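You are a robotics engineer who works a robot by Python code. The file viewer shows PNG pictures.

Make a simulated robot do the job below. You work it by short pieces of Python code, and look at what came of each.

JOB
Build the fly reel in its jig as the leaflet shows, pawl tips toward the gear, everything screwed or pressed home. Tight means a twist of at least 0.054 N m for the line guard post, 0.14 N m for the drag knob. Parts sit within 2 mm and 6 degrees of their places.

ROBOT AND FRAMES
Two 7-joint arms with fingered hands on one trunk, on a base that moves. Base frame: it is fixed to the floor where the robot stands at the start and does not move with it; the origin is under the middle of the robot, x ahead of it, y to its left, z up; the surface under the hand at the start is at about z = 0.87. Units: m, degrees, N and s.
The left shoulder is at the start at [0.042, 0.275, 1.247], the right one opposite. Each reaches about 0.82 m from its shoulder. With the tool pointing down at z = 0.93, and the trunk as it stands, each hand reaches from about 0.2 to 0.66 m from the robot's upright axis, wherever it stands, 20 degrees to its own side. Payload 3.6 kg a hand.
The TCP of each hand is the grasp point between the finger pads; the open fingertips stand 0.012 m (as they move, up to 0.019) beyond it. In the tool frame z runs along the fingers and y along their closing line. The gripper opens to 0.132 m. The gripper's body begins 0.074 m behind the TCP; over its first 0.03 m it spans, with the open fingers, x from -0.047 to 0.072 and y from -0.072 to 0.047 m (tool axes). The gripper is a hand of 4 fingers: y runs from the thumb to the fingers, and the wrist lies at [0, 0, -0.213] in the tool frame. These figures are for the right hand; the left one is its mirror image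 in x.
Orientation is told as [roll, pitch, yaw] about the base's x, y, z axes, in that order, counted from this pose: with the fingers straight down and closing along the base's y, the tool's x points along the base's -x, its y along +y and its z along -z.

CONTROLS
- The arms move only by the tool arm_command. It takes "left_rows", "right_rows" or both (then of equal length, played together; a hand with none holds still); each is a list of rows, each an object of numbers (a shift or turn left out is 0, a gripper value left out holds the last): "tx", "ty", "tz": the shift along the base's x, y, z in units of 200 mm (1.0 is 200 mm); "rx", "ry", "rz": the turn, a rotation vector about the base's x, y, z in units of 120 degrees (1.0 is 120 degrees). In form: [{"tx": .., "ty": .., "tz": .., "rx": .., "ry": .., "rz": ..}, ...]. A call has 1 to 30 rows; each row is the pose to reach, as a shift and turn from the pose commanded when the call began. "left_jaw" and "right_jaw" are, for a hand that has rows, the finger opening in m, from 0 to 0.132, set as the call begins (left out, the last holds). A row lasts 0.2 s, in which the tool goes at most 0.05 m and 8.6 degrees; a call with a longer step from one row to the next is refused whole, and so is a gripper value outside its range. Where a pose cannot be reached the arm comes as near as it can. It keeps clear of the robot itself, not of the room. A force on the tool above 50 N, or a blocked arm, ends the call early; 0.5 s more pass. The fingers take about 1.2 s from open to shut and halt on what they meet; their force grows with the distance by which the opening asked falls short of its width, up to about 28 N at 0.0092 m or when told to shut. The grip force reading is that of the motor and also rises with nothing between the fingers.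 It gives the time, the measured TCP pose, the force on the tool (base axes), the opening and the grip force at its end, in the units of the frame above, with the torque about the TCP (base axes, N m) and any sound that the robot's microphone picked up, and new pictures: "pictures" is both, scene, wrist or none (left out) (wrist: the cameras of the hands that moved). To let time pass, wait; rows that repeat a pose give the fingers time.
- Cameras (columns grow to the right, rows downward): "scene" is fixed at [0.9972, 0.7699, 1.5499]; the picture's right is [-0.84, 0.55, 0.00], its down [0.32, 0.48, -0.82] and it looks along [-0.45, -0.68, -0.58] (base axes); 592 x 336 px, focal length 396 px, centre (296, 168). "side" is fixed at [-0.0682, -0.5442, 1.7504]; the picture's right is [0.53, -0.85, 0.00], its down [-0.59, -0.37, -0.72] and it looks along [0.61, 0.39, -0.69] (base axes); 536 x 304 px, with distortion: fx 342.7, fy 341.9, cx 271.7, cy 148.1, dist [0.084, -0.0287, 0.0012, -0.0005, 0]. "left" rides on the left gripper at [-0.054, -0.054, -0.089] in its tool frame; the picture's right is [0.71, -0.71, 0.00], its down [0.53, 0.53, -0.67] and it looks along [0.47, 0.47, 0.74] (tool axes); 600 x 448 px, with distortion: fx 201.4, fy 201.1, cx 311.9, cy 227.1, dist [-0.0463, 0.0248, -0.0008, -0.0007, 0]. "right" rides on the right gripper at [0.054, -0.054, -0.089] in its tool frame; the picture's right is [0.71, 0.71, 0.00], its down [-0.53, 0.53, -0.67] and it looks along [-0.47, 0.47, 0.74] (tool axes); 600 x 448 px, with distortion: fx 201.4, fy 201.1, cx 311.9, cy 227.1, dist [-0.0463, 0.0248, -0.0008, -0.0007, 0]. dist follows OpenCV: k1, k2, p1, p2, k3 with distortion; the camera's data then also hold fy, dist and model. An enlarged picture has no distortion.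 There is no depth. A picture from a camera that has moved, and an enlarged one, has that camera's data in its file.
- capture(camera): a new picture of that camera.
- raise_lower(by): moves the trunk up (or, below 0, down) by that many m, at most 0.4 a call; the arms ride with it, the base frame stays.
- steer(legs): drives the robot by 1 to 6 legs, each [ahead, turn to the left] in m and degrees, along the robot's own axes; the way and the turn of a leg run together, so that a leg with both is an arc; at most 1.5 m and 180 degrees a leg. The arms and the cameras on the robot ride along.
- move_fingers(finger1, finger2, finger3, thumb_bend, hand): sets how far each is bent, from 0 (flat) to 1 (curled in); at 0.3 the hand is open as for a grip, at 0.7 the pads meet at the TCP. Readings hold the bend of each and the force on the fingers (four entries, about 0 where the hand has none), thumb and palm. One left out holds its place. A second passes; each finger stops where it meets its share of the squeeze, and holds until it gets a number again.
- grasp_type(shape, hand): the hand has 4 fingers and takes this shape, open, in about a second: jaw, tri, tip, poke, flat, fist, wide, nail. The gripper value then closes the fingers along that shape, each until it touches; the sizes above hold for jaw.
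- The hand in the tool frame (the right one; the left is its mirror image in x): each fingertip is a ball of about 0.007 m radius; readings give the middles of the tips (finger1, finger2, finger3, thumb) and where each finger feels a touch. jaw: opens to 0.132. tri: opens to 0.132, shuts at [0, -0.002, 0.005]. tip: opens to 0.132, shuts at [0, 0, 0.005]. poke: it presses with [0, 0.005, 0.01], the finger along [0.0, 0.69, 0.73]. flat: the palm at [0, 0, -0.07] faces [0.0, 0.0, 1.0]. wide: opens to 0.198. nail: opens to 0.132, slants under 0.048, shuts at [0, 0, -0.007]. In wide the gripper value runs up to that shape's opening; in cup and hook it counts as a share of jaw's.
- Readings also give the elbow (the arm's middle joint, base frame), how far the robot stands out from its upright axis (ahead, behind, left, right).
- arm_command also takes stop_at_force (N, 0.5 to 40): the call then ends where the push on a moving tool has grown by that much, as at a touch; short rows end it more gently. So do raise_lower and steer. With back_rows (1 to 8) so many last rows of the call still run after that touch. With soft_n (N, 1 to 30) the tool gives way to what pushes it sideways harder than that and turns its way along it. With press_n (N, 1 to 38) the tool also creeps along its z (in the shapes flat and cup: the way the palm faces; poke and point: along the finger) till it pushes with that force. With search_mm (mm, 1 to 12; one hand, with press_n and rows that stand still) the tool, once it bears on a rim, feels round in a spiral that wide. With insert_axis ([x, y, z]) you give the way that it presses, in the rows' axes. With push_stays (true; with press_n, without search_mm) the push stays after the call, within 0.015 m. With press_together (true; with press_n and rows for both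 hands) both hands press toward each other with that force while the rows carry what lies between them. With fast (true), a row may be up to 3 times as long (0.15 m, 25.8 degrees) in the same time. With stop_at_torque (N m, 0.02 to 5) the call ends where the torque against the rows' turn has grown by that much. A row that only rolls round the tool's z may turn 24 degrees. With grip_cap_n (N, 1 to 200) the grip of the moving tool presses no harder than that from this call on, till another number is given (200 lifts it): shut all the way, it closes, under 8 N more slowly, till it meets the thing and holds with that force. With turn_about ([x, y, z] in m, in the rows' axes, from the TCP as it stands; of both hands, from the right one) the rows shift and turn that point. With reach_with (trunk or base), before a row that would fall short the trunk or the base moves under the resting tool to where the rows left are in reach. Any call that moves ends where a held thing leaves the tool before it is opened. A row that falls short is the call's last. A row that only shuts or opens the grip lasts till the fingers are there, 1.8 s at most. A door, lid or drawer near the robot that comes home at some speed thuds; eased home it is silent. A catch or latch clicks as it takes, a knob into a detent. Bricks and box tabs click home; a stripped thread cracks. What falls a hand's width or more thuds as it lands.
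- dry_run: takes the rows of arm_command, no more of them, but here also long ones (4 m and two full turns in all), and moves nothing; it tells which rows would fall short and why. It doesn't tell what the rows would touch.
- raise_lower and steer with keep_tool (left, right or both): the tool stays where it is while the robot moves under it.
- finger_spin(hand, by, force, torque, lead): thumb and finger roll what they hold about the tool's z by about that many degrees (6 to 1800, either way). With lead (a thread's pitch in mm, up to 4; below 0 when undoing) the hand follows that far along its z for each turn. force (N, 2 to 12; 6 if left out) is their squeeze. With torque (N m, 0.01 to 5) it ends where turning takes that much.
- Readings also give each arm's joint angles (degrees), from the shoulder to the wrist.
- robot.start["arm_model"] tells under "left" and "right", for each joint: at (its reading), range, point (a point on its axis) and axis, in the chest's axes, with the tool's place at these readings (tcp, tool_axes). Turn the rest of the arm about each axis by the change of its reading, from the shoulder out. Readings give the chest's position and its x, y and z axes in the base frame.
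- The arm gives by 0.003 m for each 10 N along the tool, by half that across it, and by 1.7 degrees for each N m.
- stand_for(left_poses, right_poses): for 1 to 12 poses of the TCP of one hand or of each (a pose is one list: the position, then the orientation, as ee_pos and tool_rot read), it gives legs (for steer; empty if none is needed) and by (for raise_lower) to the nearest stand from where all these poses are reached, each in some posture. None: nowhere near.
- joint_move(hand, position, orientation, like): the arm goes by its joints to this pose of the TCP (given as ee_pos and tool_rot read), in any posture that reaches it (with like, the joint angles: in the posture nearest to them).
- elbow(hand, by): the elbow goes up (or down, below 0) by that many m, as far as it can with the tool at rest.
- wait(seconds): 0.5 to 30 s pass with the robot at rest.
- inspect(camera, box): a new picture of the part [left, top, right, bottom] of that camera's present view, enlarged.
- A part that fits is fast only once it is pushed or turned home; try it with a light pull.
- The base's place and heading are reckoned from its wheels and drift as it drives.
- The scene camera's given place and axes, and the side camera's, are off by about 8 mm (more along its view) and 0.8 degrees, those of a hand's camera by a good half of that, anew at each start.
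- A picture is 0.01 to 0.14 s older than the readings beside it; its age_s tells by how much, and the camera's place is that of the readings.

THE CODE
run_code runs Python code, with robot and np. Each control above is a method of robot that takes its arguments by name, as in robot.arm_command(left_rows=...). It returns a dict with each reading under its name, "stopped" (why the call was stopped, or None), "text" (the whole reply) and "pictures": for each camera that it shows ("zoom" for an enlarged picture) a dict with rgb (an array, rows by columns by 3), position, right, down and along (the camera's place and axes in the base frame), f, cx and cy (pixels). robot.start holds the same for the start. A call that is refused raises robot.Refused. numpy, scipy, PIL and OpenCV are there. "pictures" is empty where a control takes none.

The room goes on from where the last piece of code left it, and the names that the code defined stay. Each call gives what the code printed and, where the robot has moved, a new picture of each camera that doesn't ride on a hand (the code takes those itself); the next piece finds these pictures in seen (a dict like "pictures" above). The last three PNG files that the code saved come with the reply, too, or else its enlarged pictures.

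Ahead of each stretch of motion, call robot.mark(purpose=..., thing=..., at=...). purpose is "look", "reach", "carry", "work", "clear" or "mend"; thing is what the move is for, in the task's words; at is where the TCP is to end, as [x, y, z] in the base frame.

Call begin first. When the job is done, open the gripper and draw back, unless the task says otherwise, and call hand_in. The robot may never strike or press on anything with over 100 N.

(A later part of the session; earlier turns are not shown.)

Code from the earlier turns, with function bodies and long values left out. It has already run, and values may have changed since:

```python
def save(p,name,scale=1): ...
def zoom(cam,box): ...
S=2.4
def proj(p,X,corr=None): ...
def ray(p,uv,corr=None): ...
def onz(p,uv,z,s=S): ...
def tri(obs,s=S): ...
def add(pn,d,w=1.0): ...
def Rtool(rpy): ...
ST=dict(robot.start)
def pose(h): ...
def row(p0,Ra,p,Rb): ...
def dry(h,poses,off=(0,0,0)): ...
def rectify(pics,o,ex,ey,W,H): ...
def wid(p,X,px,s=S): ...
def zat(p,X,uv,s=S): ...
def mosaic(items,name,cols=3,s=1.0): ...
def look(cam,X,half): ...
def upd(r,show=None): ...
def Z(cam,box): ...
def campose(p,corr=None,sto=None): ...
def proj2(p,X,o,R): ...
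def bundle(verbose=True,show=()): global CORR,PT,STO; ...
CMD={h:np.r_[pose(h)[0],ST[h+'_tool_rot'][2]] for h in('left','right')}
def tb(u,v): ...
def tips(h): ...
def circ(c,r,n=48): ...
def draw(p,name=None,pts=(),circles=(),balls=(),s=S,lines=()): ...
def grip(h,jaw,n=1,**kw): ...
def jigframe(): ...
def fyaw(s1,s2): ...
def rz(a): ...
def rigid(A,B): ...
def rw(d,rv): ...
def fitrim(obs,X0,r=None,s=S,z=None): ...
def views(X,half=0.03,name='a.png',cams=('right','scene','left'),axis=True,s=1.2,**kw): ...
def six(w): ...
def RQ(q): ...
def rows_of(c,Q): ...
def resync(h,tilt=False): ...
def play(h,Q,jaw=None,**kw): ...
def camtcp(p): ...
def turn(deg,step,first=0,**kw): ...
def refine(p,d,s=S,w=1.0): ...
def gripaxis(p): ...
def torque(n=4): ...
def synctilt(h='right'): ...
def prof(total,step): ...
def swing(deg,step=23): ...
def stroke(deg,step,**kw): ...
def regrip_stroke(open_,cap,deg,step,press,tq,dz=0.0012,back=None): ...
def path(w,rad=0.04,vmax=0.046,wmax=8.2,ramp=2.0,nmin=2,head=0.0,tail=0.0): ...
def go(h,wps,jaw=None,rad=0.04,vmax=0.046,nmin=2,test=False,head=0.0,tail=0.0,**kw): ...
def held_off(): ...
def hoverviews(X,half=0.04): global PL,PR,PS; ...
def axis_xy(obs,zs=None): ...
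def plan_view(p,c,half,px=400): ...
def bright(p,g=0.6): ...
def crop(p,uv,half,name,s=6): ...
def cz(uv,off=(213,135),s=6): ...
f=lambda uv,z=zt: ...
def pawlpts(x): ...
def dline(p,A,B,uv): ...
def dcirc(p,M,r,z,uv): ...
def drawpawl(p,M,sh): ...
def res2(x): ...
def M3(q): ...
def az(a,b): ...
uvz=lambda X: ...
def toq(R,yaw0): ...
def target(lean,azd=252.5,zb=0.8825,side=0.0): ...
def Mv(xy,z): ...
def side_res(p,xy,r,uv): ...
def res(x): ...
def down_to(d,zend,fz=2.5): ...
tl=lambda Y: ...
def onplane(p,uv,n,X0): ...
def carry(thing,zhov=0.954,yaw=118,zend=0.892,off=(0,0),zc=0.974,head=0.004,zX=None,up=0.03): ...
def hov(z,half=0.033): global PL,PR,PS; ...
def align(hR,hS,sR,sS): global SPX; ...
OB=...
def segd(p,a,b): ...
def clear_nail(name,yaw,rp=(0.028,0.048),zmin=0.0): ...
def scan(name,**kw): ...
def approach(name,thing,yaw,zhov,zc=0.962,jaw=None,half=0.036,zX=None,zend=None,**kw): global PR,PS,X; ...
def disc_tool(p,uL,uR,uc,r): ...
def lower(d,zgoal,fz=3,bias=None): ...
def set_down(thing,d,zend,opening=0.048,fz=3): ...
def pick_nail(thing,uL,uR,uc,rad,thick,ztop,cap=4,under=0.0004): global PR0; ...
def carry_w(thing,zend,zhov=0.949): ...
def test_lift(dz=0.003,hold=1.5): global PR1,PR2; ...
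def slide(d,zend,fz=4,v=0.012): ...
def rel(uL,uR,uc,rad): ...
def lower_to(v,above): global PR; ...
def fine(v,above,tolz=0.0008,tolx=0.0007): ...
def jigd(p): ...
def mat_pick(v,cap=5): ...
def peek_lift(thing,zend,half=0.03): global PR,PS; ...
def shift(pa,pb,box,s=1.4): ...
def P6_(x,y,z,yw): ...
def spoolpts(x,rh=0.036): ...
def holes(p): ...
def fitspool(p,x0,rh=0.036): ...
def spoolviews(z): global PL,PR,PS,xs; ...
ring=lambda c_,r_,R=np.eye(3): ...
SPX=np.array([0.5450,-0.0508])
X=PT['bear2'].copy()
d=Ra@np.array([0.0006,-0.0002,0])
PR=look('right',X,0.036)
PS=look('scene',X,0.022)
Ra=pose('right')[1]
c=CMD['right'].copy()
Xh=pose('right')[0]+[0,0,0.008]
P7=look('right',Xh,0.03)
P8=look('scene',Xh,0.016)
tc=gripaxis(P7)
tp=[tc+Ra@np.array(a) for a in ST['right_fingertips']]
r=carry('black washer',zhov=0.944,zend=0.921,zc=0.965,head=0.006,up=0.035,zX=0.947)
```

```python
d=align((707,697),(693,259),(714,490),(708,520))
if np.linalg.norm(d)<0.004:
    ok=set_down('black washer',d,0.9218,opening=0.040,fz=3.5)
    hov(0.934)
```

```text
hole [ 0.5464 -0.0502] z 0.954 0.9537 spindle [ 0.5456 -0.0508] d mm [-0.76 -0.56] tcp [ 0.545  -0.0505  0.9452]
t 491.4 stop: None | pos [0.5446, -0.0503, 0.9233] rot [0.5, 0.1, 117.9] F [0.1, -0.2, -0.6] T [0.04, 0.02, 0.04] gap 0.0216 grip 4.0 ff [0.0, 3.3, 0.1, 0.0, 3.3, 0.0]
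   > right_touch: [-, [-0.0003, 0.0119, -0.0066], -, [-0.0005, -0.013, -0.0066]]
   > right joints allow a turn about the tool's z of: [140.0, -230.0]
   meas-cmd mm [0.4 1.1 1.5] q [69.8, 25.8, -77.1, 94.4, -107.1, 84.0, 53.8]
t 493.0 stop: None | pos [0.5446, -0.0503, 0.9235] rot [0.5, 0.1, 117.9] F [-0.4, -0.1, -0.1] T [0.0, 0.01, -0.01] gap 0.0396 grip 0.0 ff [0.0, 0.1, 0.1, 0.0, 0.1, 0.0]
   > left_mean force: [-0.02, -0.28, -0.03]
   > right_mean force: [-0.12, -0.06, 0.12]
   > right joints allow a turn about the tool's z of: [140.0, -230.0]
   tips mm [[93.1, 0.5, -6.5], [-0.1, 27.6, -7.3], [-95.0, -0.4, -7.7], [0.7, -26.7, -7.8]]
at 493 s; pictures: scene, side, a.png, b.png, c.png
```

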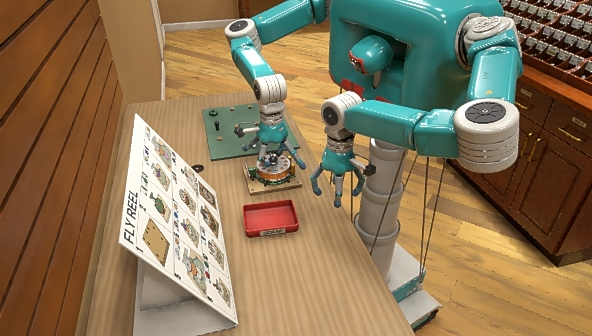

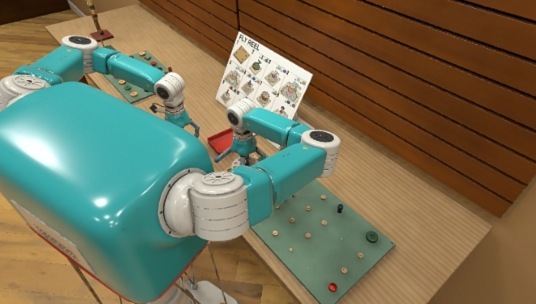

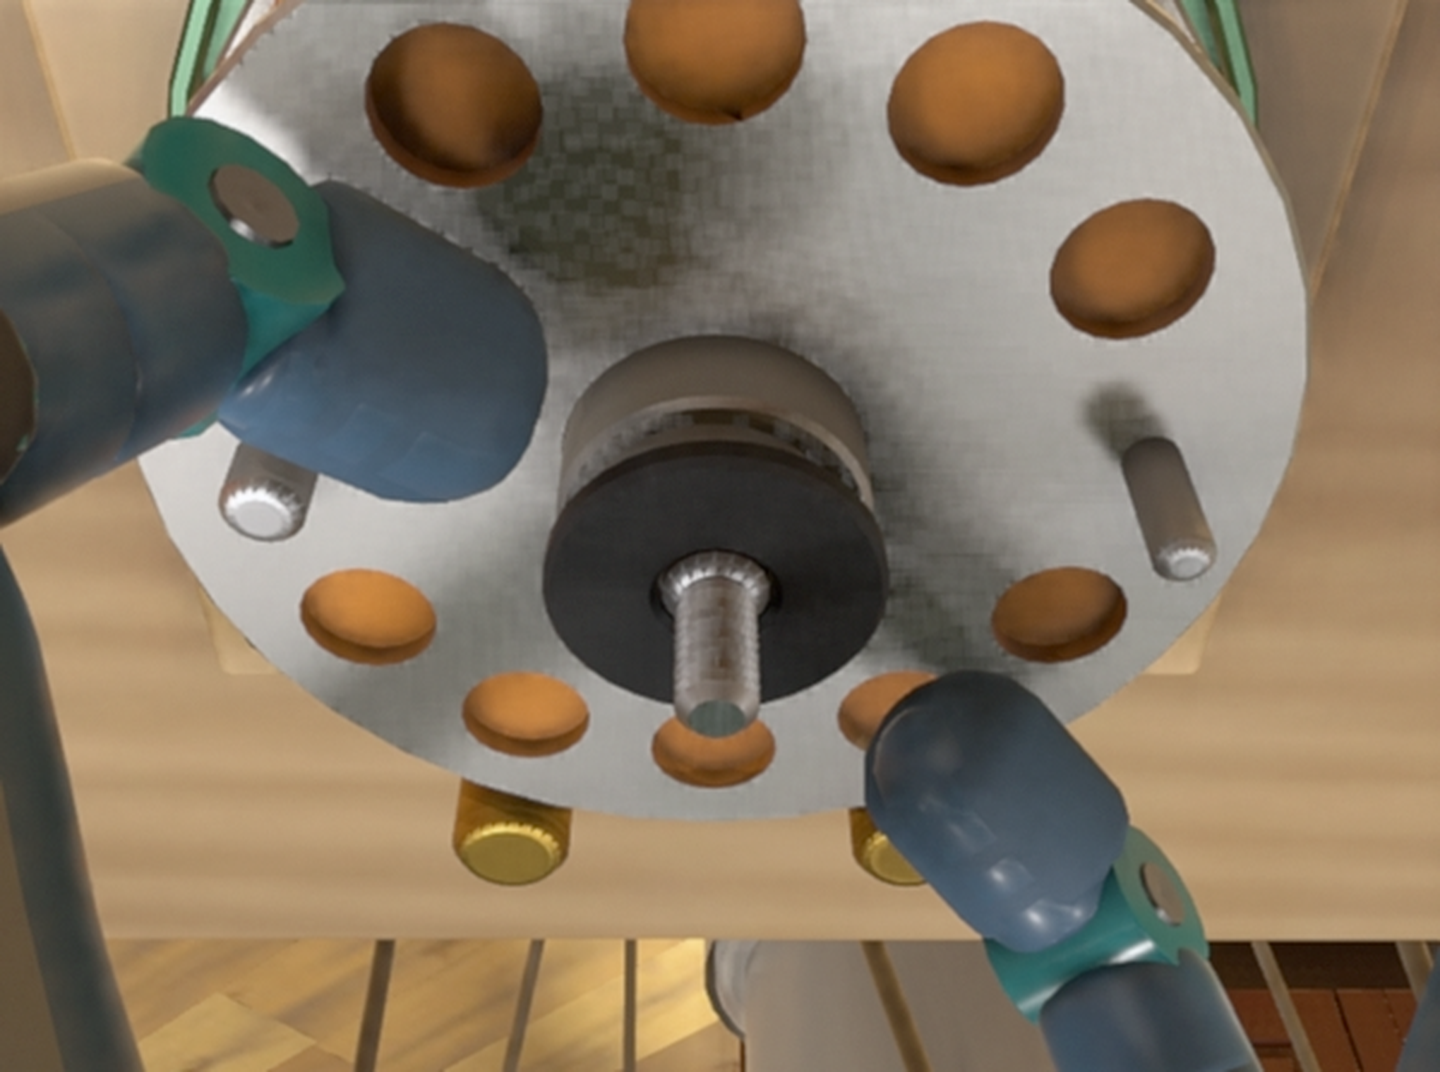

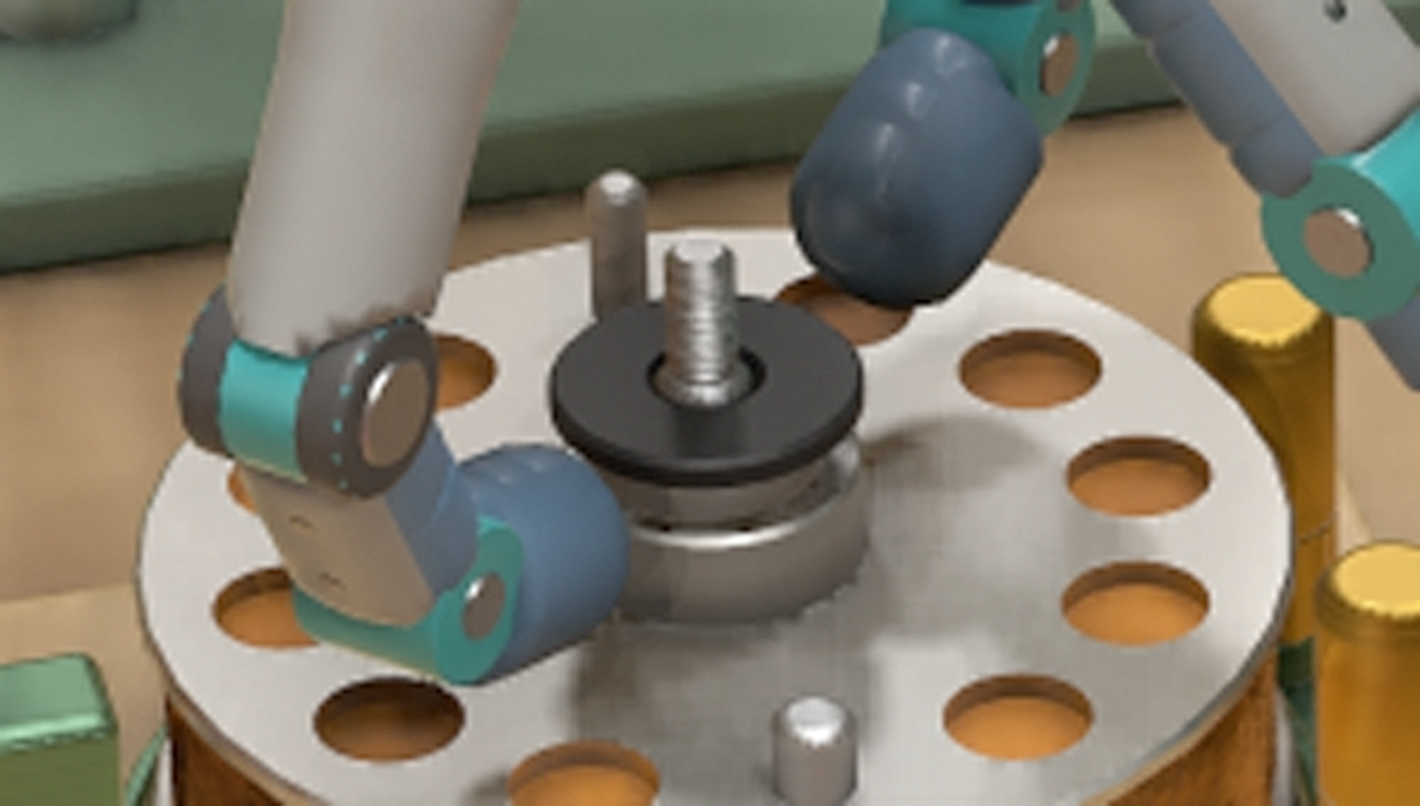

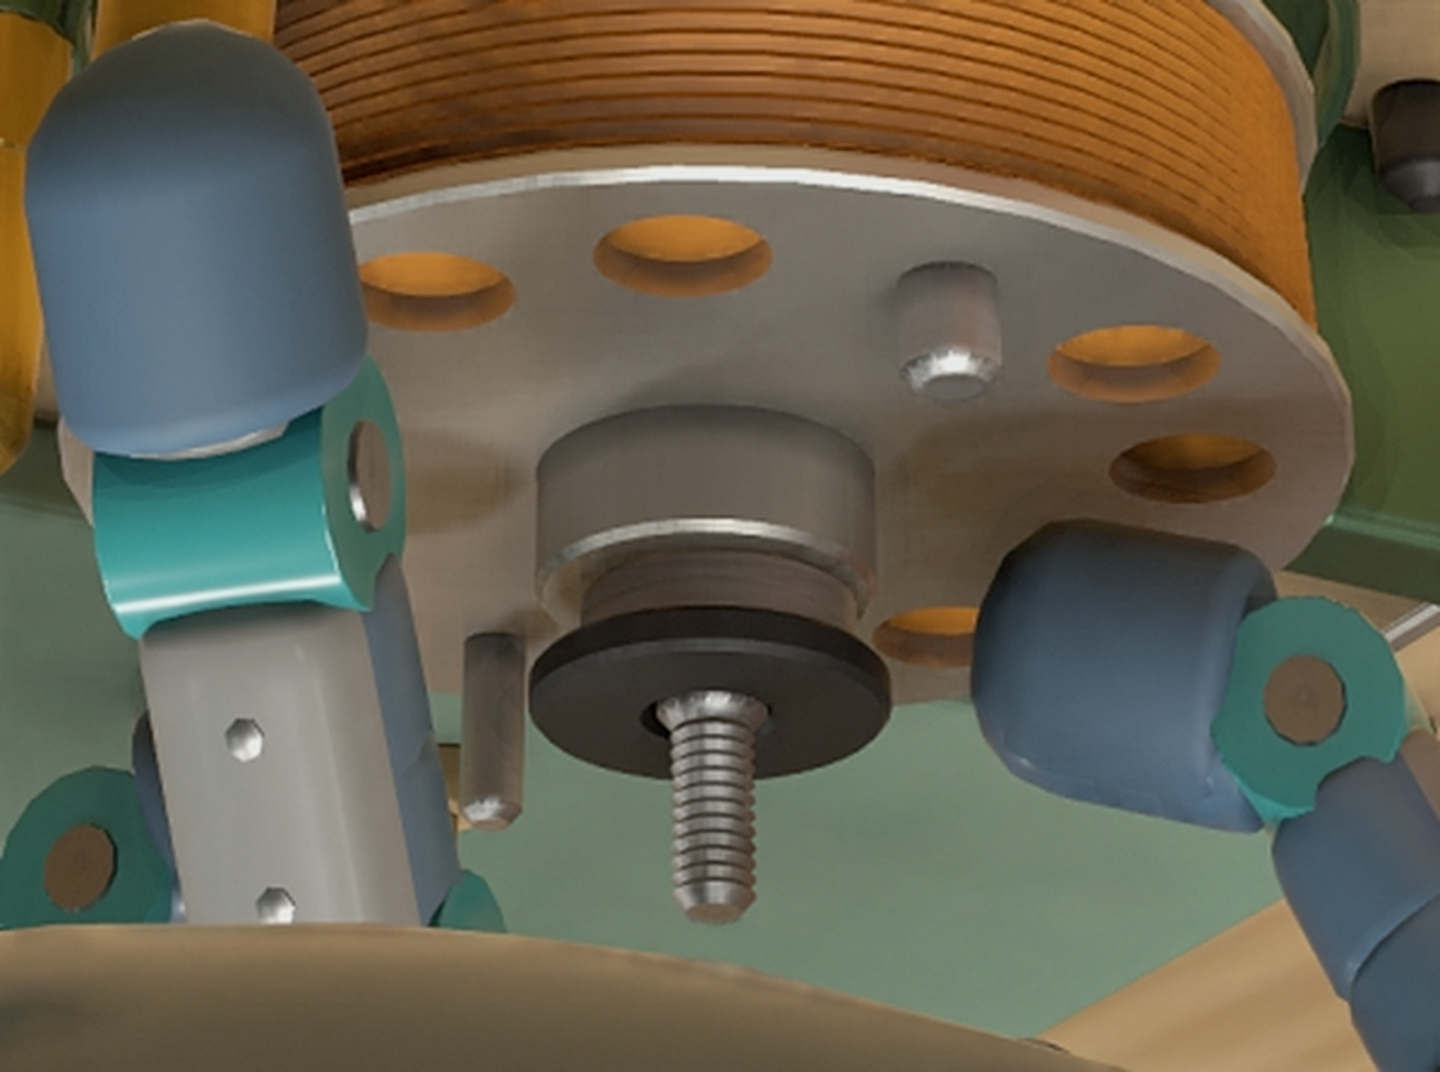

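```python
X=PT['knob'].copy(); print(X)
robot.mark(purpose='reach',thing='drag knob',at=[X[0],X[1],0.884])
c=CMD['right'].copy(); u=X[:2]-c[:2]; u/=np.linalg.norm(u); yaw=208
r=go('right',[[c[0],c[1],0.962,c[3]],[*(c[:2]+u*0.04),0.972,c[3]+6]],rad=0.015,head=0.006)
r=upd(robot.grasp_type(shape='jaw',hand='right'),'right')
c=CMD['right'].copy()
r=go('right',[[*(c[:2]+u*0.08),0.972,c[3]+18],[*(X[:2]-u*0.012),0.95,yaw],[X[0],X[1],0.92,yaw],[X[0],X[1],0.903,yaw]],rad=0.025,tail=0.003,jaw=0.048,grip_cap_n=200)
print(r['right_fingertips'])
PR=look('right',X,0.04); PS=look('scene',X,0.03)
save(bright(PR,0.8),'a.png',S); save(bright(PS,0.8),'b.png',S)
```

```text
[ 0.539  -0.5004  0.8868]
t 494.3 stop: None | pos [0.5436, -0.0901, 0.9732] rot [0.3, 0.1, 124.1] F [0.2, 0.2, 0.3] T [0.0, 0.04, 0.02] gap 0.0395 grip 0.1 ff [0.0, 0.1, 0.0, 0.1, 0.0, 0.0]
   > right joints allow a turn about the tool's z of: [130.0, -220.0]
   meas-cmd mm [-0.2  1.3  1.2] q [72.3, 34.8, -73.7, 103.5, -102.1, 87.2, 47.7]
t 495.2 stop: None | pos [0.5439, -0.0902, 0.9731] rot [0.3, 0.2, 124.0] F [-0.4, -0.2, -0.8] T [0.04, 0.01, -0.01] gap 0.1311 grip 0.1 ff [0.0, 0.1, 0.0, 0.1, 0.0, 0.0]
t 498.7 stop: None | pos [0.5417, -0.5002, 0.9036] rot [0.2, 0.2, -151.9] F [0.4, -0.4, -0.1] T [0.01, 0.0, -0.03] gap 0.0481 grip 0.0 ff [0.0, 0.0, 0.0, 0.1, 0.1, 0.0]
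   > right joints allow a turn about the tool's z of: [260.0, -70.0]
   meas-cmd mm [2.7 0.2 0.6] q [49.4, 83.5, -75.7, 95.3, -91.9, 60.2, -94.8]
[[0.0311, -0.0006, 0.0053], [0.0004, 0.0311, 0.0056], [-0.0312, 0.0005, 0.0044], [0.0004, -0.0306, 0.0051]]
at 499 s; pictures: scene, side, a.png, b.png
```

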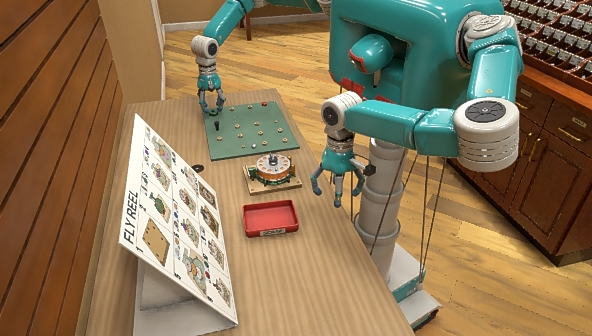

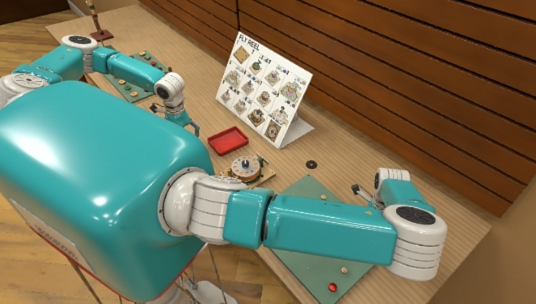

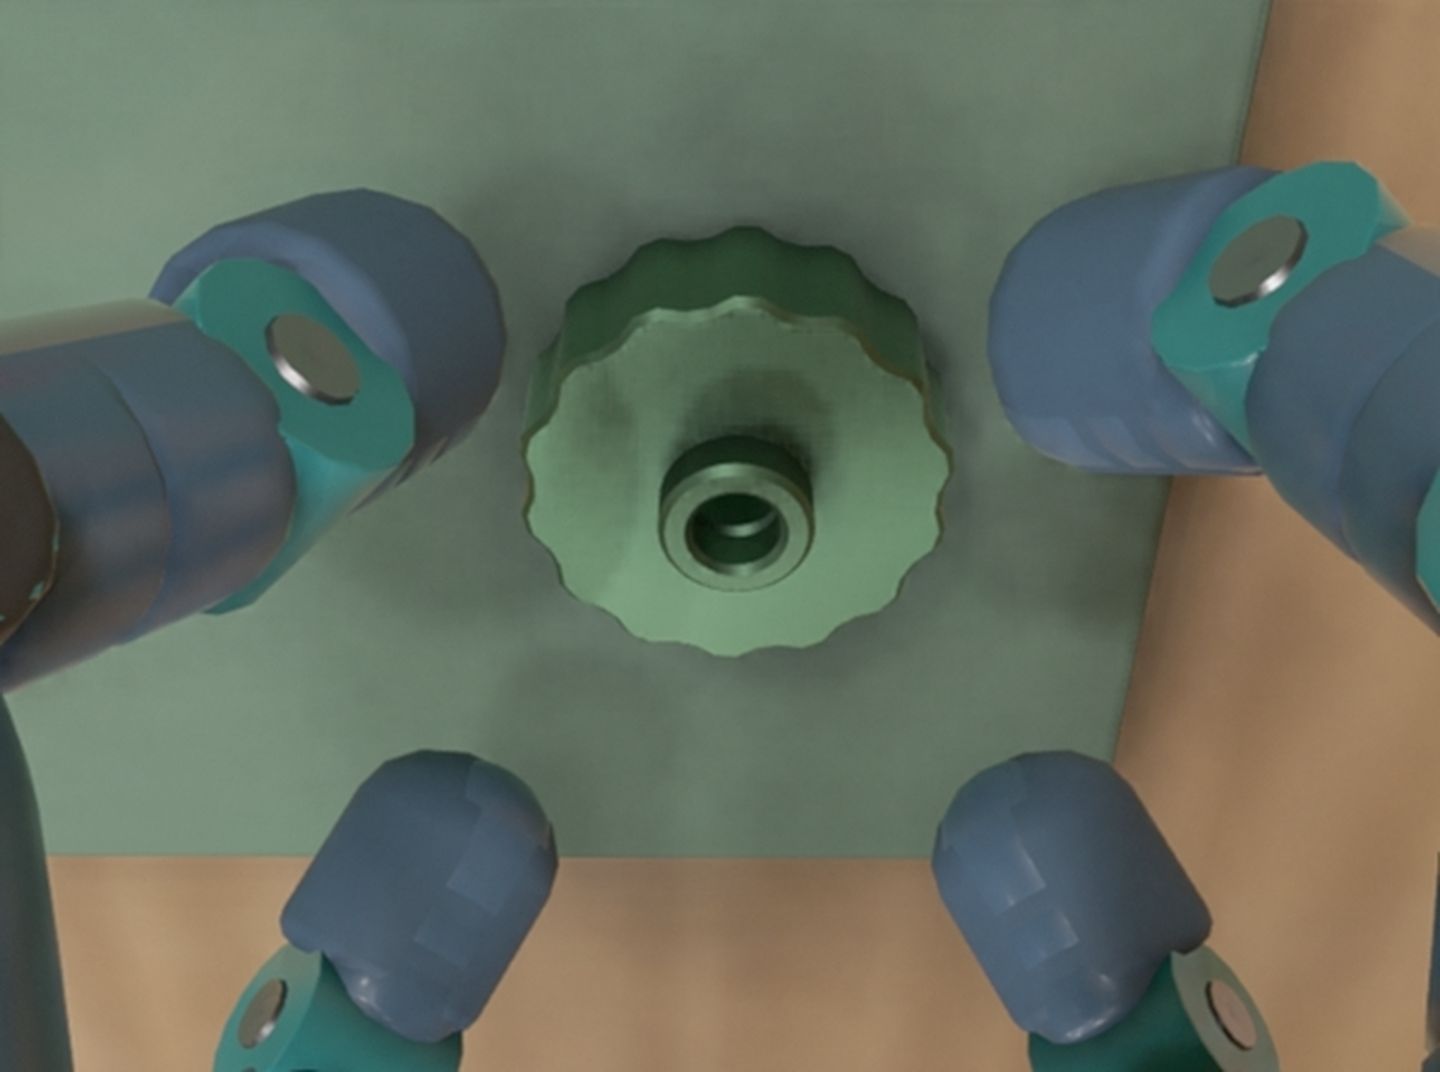

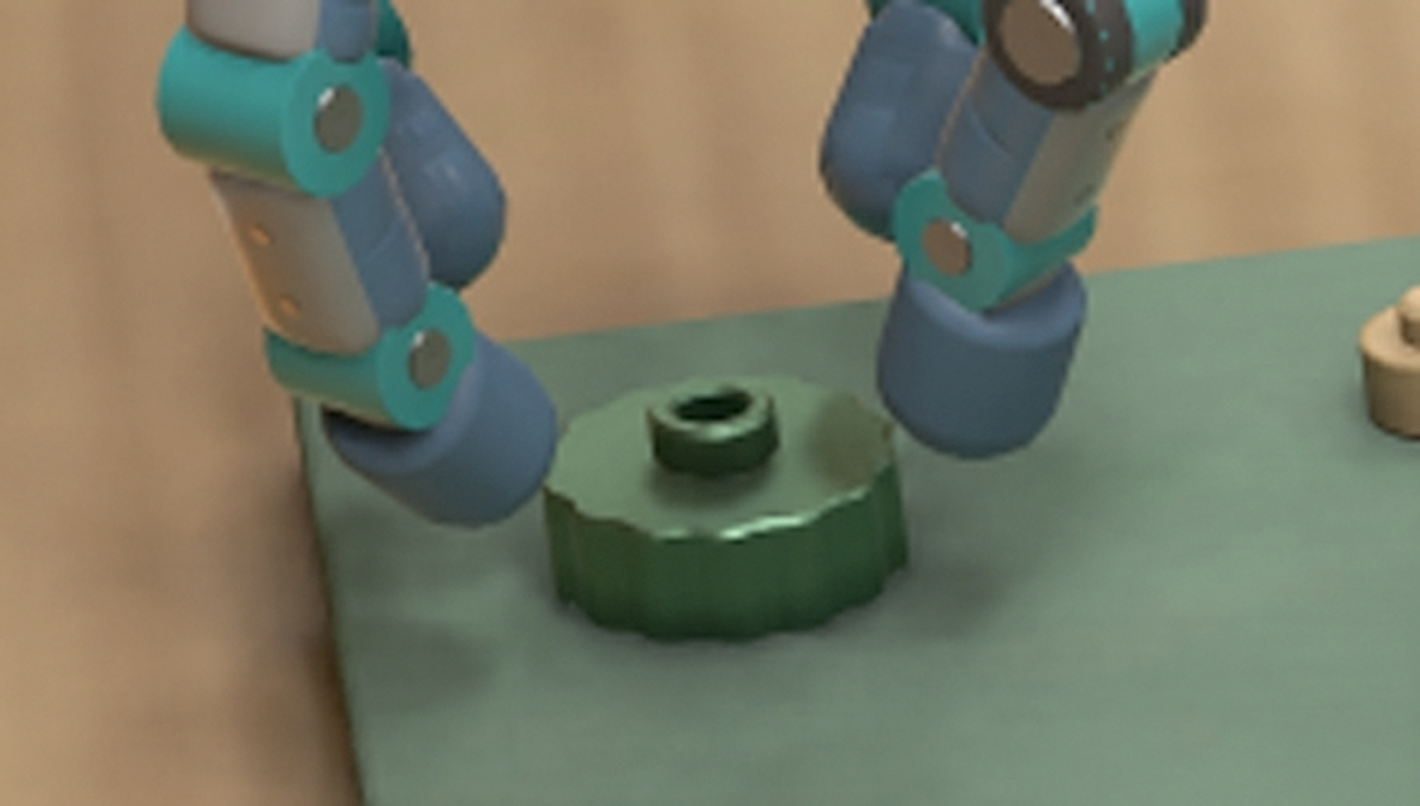

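```python
tc=gripaxis(PR); k1=tri([(PR,(737,535)),(PS,(711,406))]); k2=onz(PR,(737,535),0.8868)
print(k1,k2,tc,'body top z',zat(PR,k1,(737,490)))
kb=(k1+k2)/2; c=CMD['right'].copy()
e=c[:3]+np.r_[(kb-tc)[:2]*0.9,0.8835-(0.5*tc[2]+0.5*ST['right_ee_pos'][2])]; print(e)
n=7; k=np.linspace(0,1,n+1)[1:]; k=1-(1-k)**1.7
r=play('right',np.array([np.r_[e[:2],c[2]+(e[2]-c[2])*a,c[3:]] for a in k]),stop_at_force=3)
r=grip('right',0.0,grip_cap_n=10)
PR=look('right',X,0.04); PS=look('scene',X,0.03); tc=gripaxis(PR); Ra=pose('right')[1]
tp=[tc+Ra@np.array(a) for a in ST['right_fingertips']]
draw(bright(PR,0.8),'a.png',balls=tp,pts=[tc+[0,0,0.0033]]); save(bright(PS,0.8),'b.png',S)
```

```text
[ 0.5397 -0.5005  0.8865] [ 0.5404 -0.5005  0.8868] [ 0.5416 -0.4997  0.9042] body top z 0.8807821376183361
[ 0.5376 -0.5011  0.8826]
t 500.3 stop: None | pos [0.5391, -0.5001, 0.8837] rot [0.2, 0.2, -151.9] F [0.1, 0.2, -0.1] T [-0.03, -0.01, 0.03] gap 0.0481 grip 0.0 ff [0.1, 0.0, 0.0, 0.1, 0.1, 0.0]
   > right joints allow a turn about the tool's z of: [260.0, -70.0]
   meas-cmd mm [1.5 1.  1.1] q [47.7, 81.7, -76.4, 93.6, -93.1, 58.1, -94.9]
t 501.8 stop: None | pos [0.5391, -0.5003, 0.8838] rot [0.2, 0.2, -151.9] F [-0.8, 0.9, 0.3] T [0.01, -0.01, 0.01] gap 0.0306 grip 9.6 ff [9.6, 10.3, 8.0, 0.0, 9.0, 0.1]
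   > left_mean force: [-0.07, -0.2, 0.01]
   > right_mean force: [-0.18, 0.05, 0.05]
   > right_touch: [[0.0182, 0.0011, 0.0049], [-0.0001, 0.0182, 0.0042], [-0.0181, 0.0016, 0.0051], [-0.0007, -0.0173, 0.0047]]
   > right joints allow a turn about the tool's z of: [260.0, -70.0]
   tips mm [[22.3, 0.0, 4.9], [0.1, 22.8, 4.7], [-21.6, -0.2, 5.8], [0.2, -21.7, 5.1]]
at 502 s; pictures: scene, side, a.png, b.png
```

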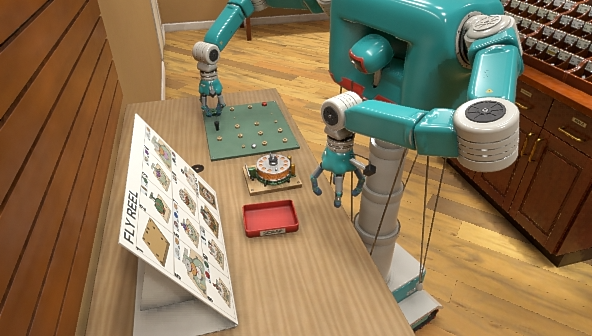

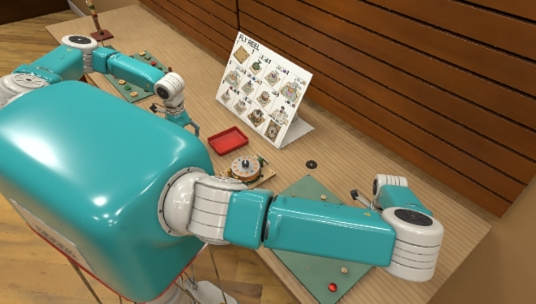

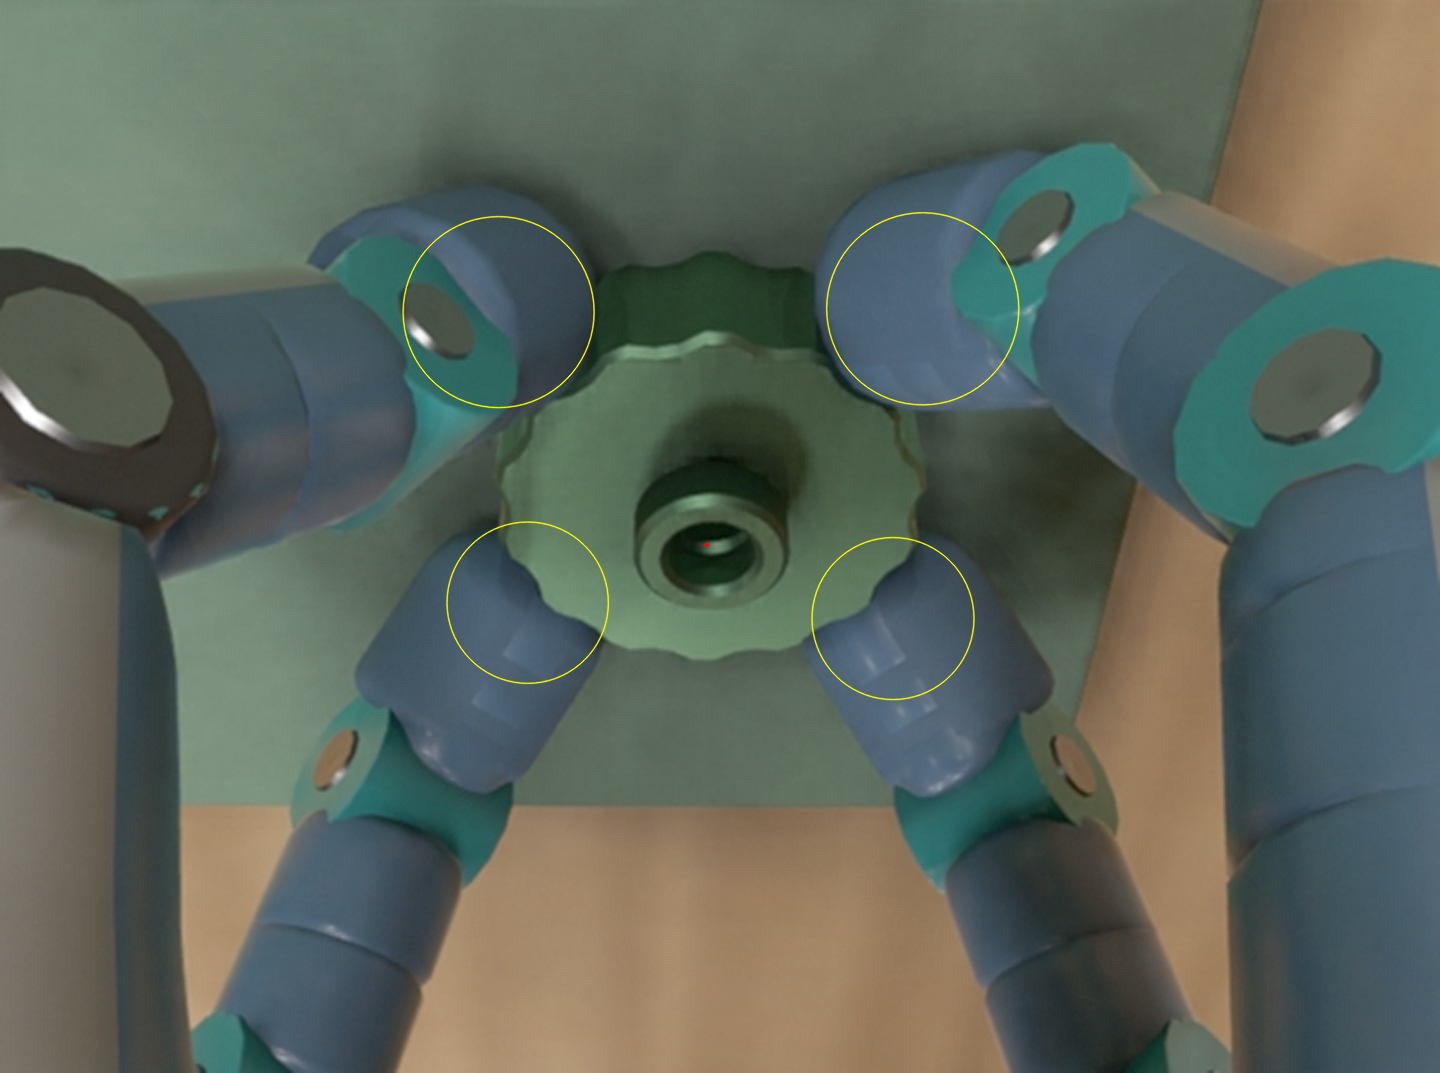

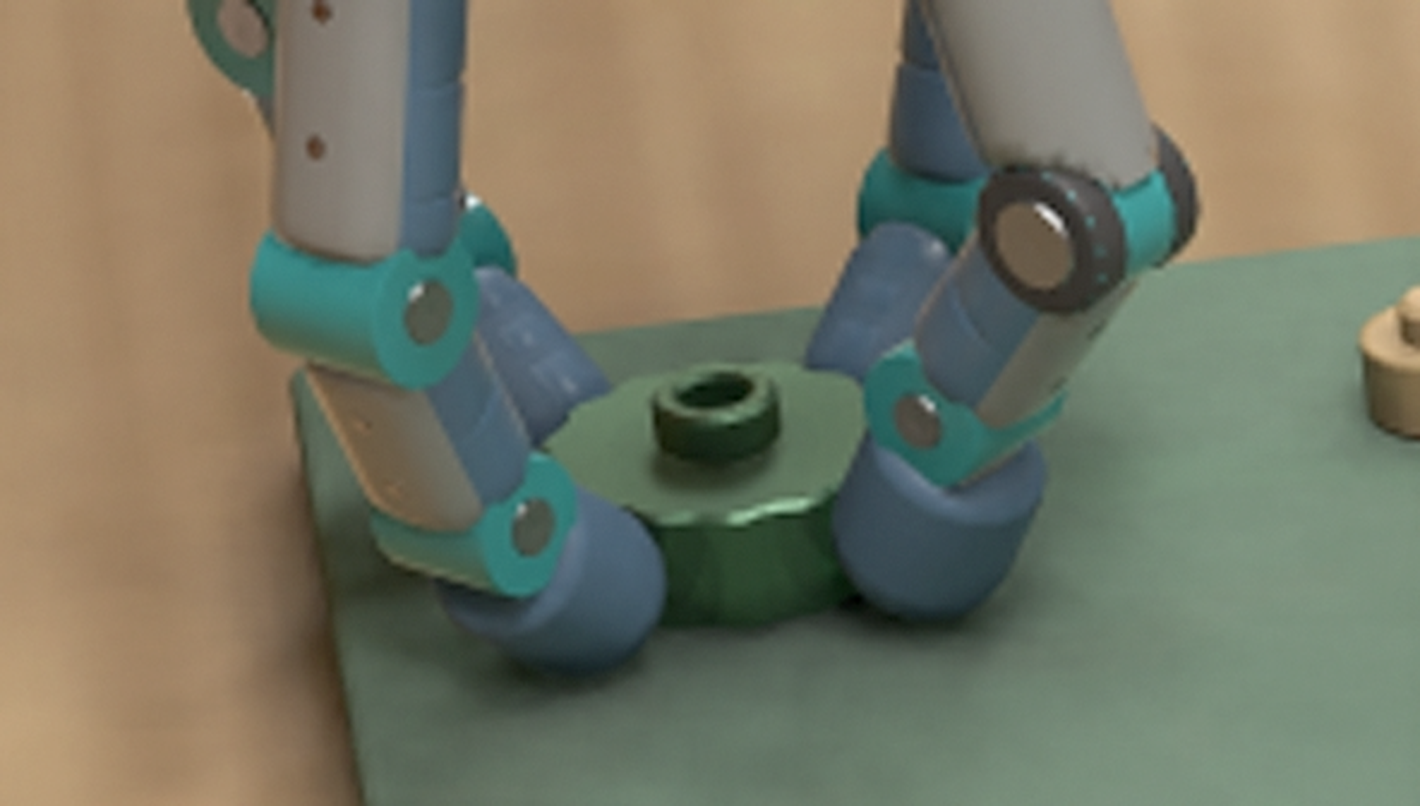

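```python
r=carry('drag knob',zhov=0.960,yaw=297,zend=0.942,zc=0.978,head=0.006,up=0.04,zX=0.953)
OB.pop('knob',None); print(r['right_touch'])
```

```text
t 506.0 stop: None | pos [0.5457, -0.05, 0.9614] rot [0.2, 0.4, -63.1] F [0.2, 1.2, -0.3] T [0.0, -0.02, 0.02] gap 0.0307 grip 9.3 ff [9.3, 9.9, 8.0, 0.0, 8.0, 0.0]
   > right_touch: [[0.0176, 0.0009, 0.0042], [0.0005, 0.0193, 0.0044], [-0.0167, 0.0008, 0.0051], [0.0003, -0.0157, 0.0053]]
   > right joints allow a turn about the tool's z of: [310.0, -50.0]
   meas-cmd mm [0.7 0.8 1.4] q [75.3, 28.3, -78.5, 97.4, -101.9, 82.6, -123.3]
[[0.0223, 0.0, 0.0049], [0.0001, 0.0228, 0.0047], [-0.0221, 0.0003, 0.0058], [0.0002, -0.0217, 0.0051]]
[[0.0176, 0.0009, 0.0042], [0.0005, 0.0193, 0.0044], [-0.0167, 0.0008, 0.0051], [0.0003, -0.0157, 0.0053]]
at 506 s; pictures: scene, side, a.png, b.png, c.png
```

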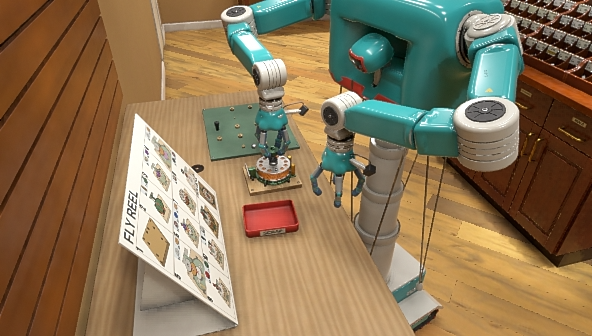

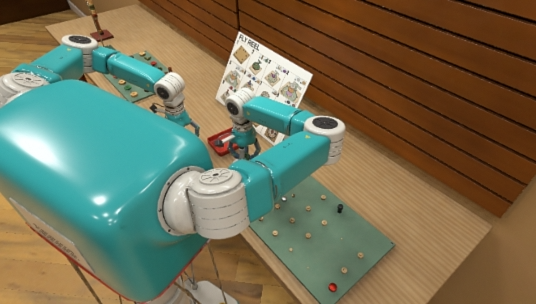

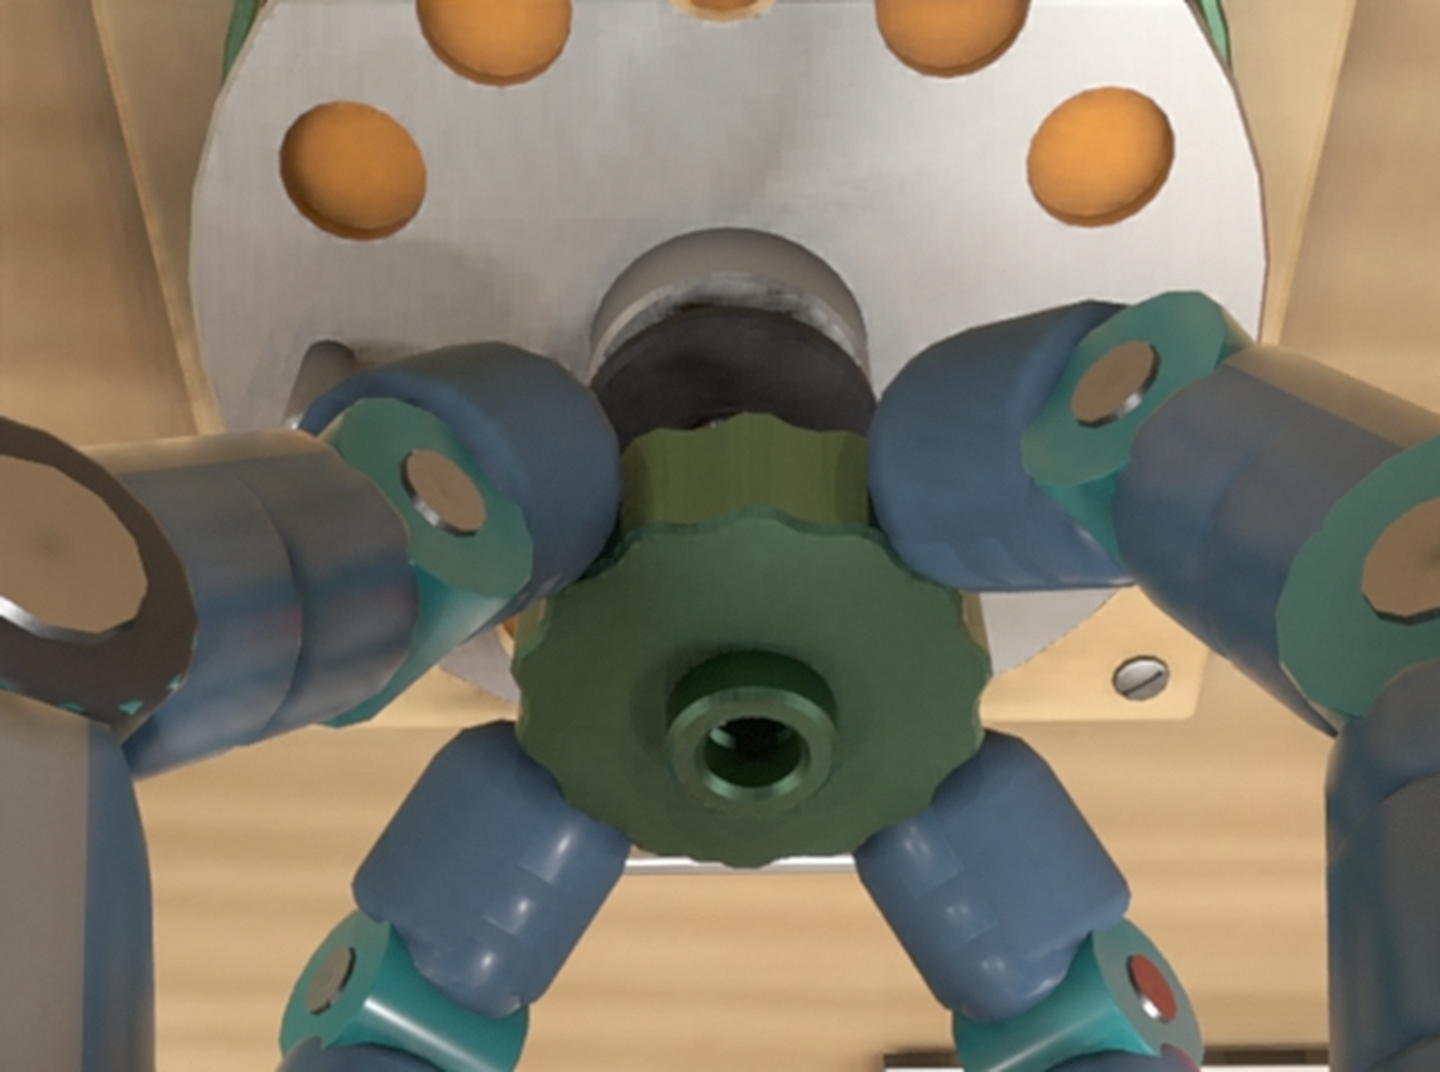

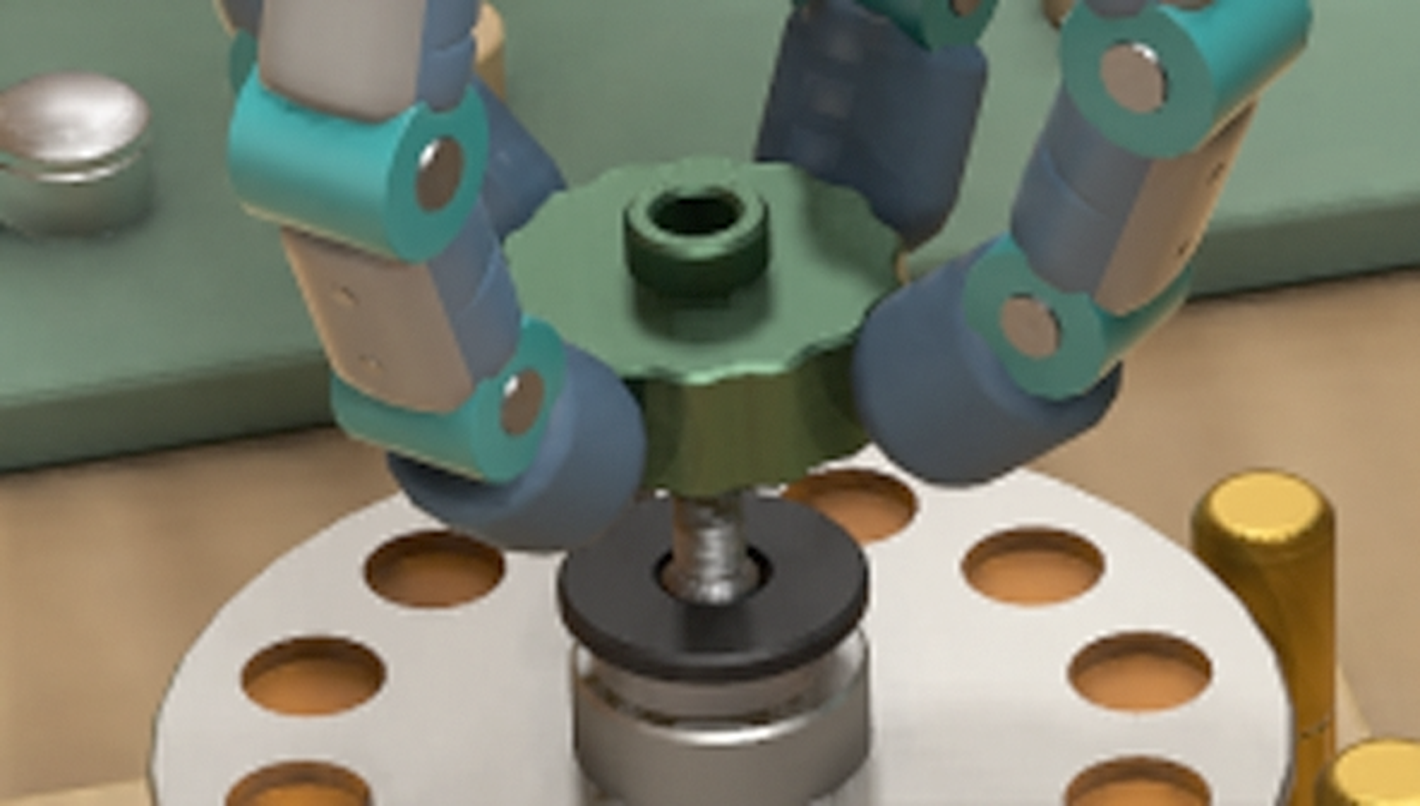

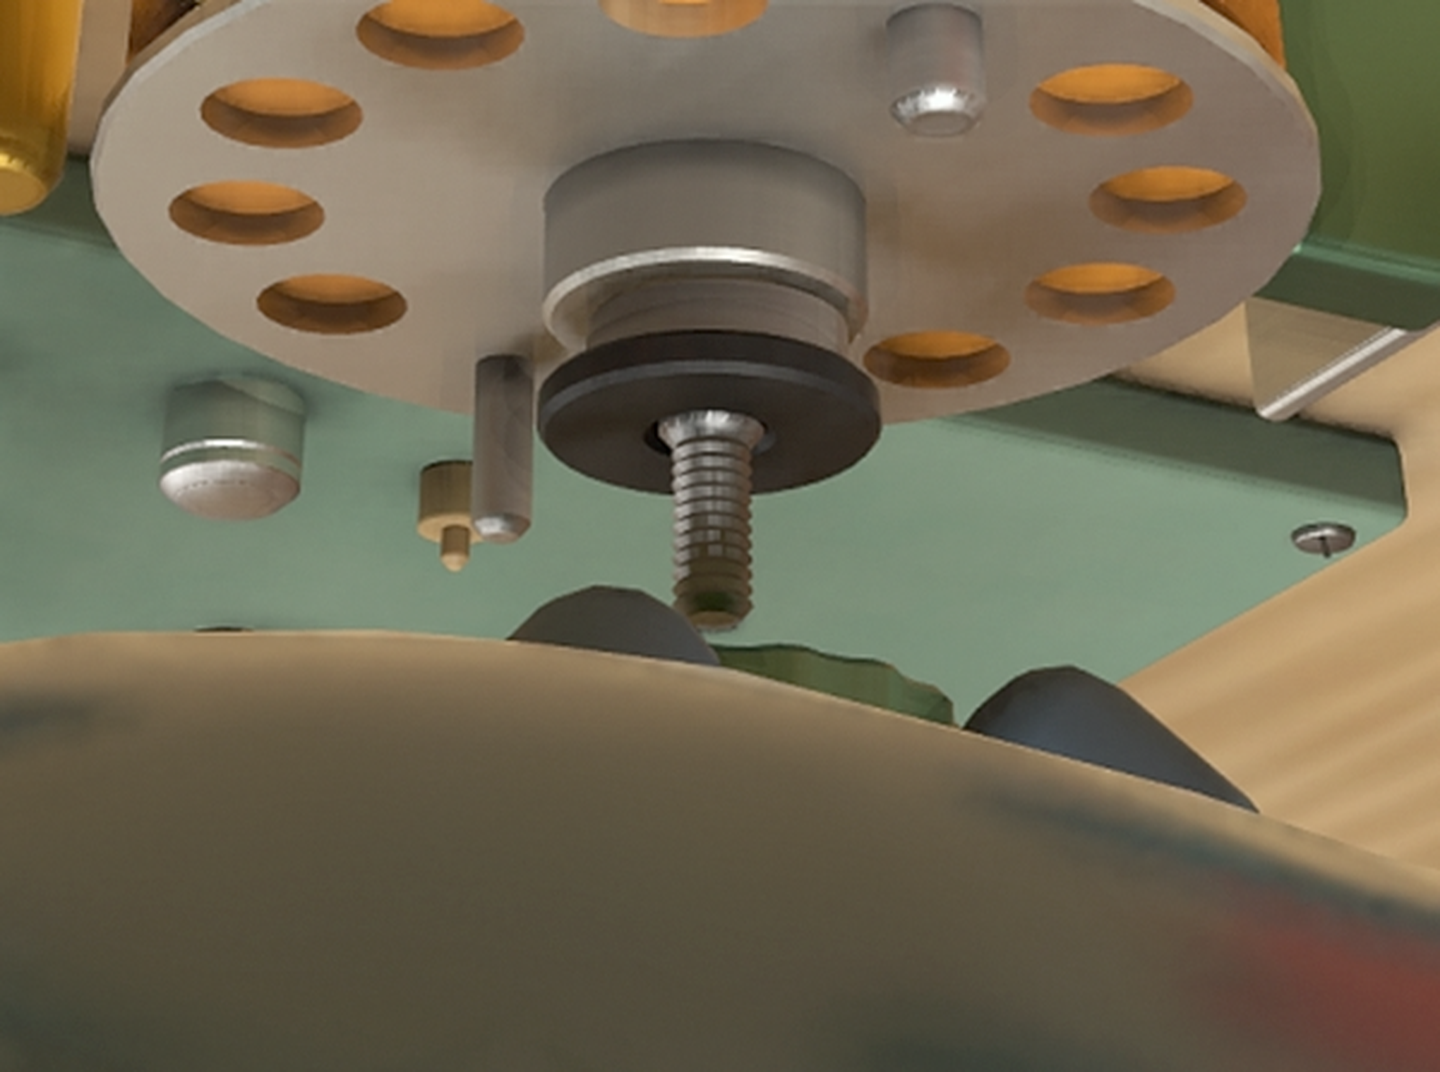

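```python
d=align((752,752),(696,213),(731,460),(711,560))
if np.linalg.norm(d)<0.004:
    r=slide(d,0.940,fz=4)
    hov(0.948)
```

```text
hole [ 0.5467 -0.049 ] z 0.9644 0.9649 spindle [ 0.546 -0.05 ] d mm [-0.73 -1.06] tcp [ 0.5455 -0.0493  0.9613]
t 507.8 stop: stopped in row 6 (right hand): the force on the tool changed by as much as was asked; the commanded pose now lies on the row's line, as far along as the tool got | pos [0.5451, -0.0501, 0.9461] rot [0.2, 0.4, -63.1] F [0.5, -0.7, 0.4] T [0.01, -0.03, -0.03] gap 0.0309 grip 9.8 ff [9.1, 10.5, 8.5, 0.0, 8.1, 0.0]
   > right_touch: [[0.0182, -0.0004, 0.0056], [0.001, 0.0185, 0.0047], [-0.018, 0.002, 0.0044], [-0.0006, -0.0174, 0.0055]]
   > right joints allow a turn about the tool's z of: [310.0, -50.0]
   > stopped in row 6 (right hand): the force on the tool changed by as much as was asked; the commanded pose now lies on the row's line, as far along as the tool got
   meas-cmd mm [0. 0. 0.] q [74.1, 27.7, -79.6, 96.5, -103.2, 81.4, -123.5]
at 508 s; pictures: scene, side, a.png, b.png, c.png
```

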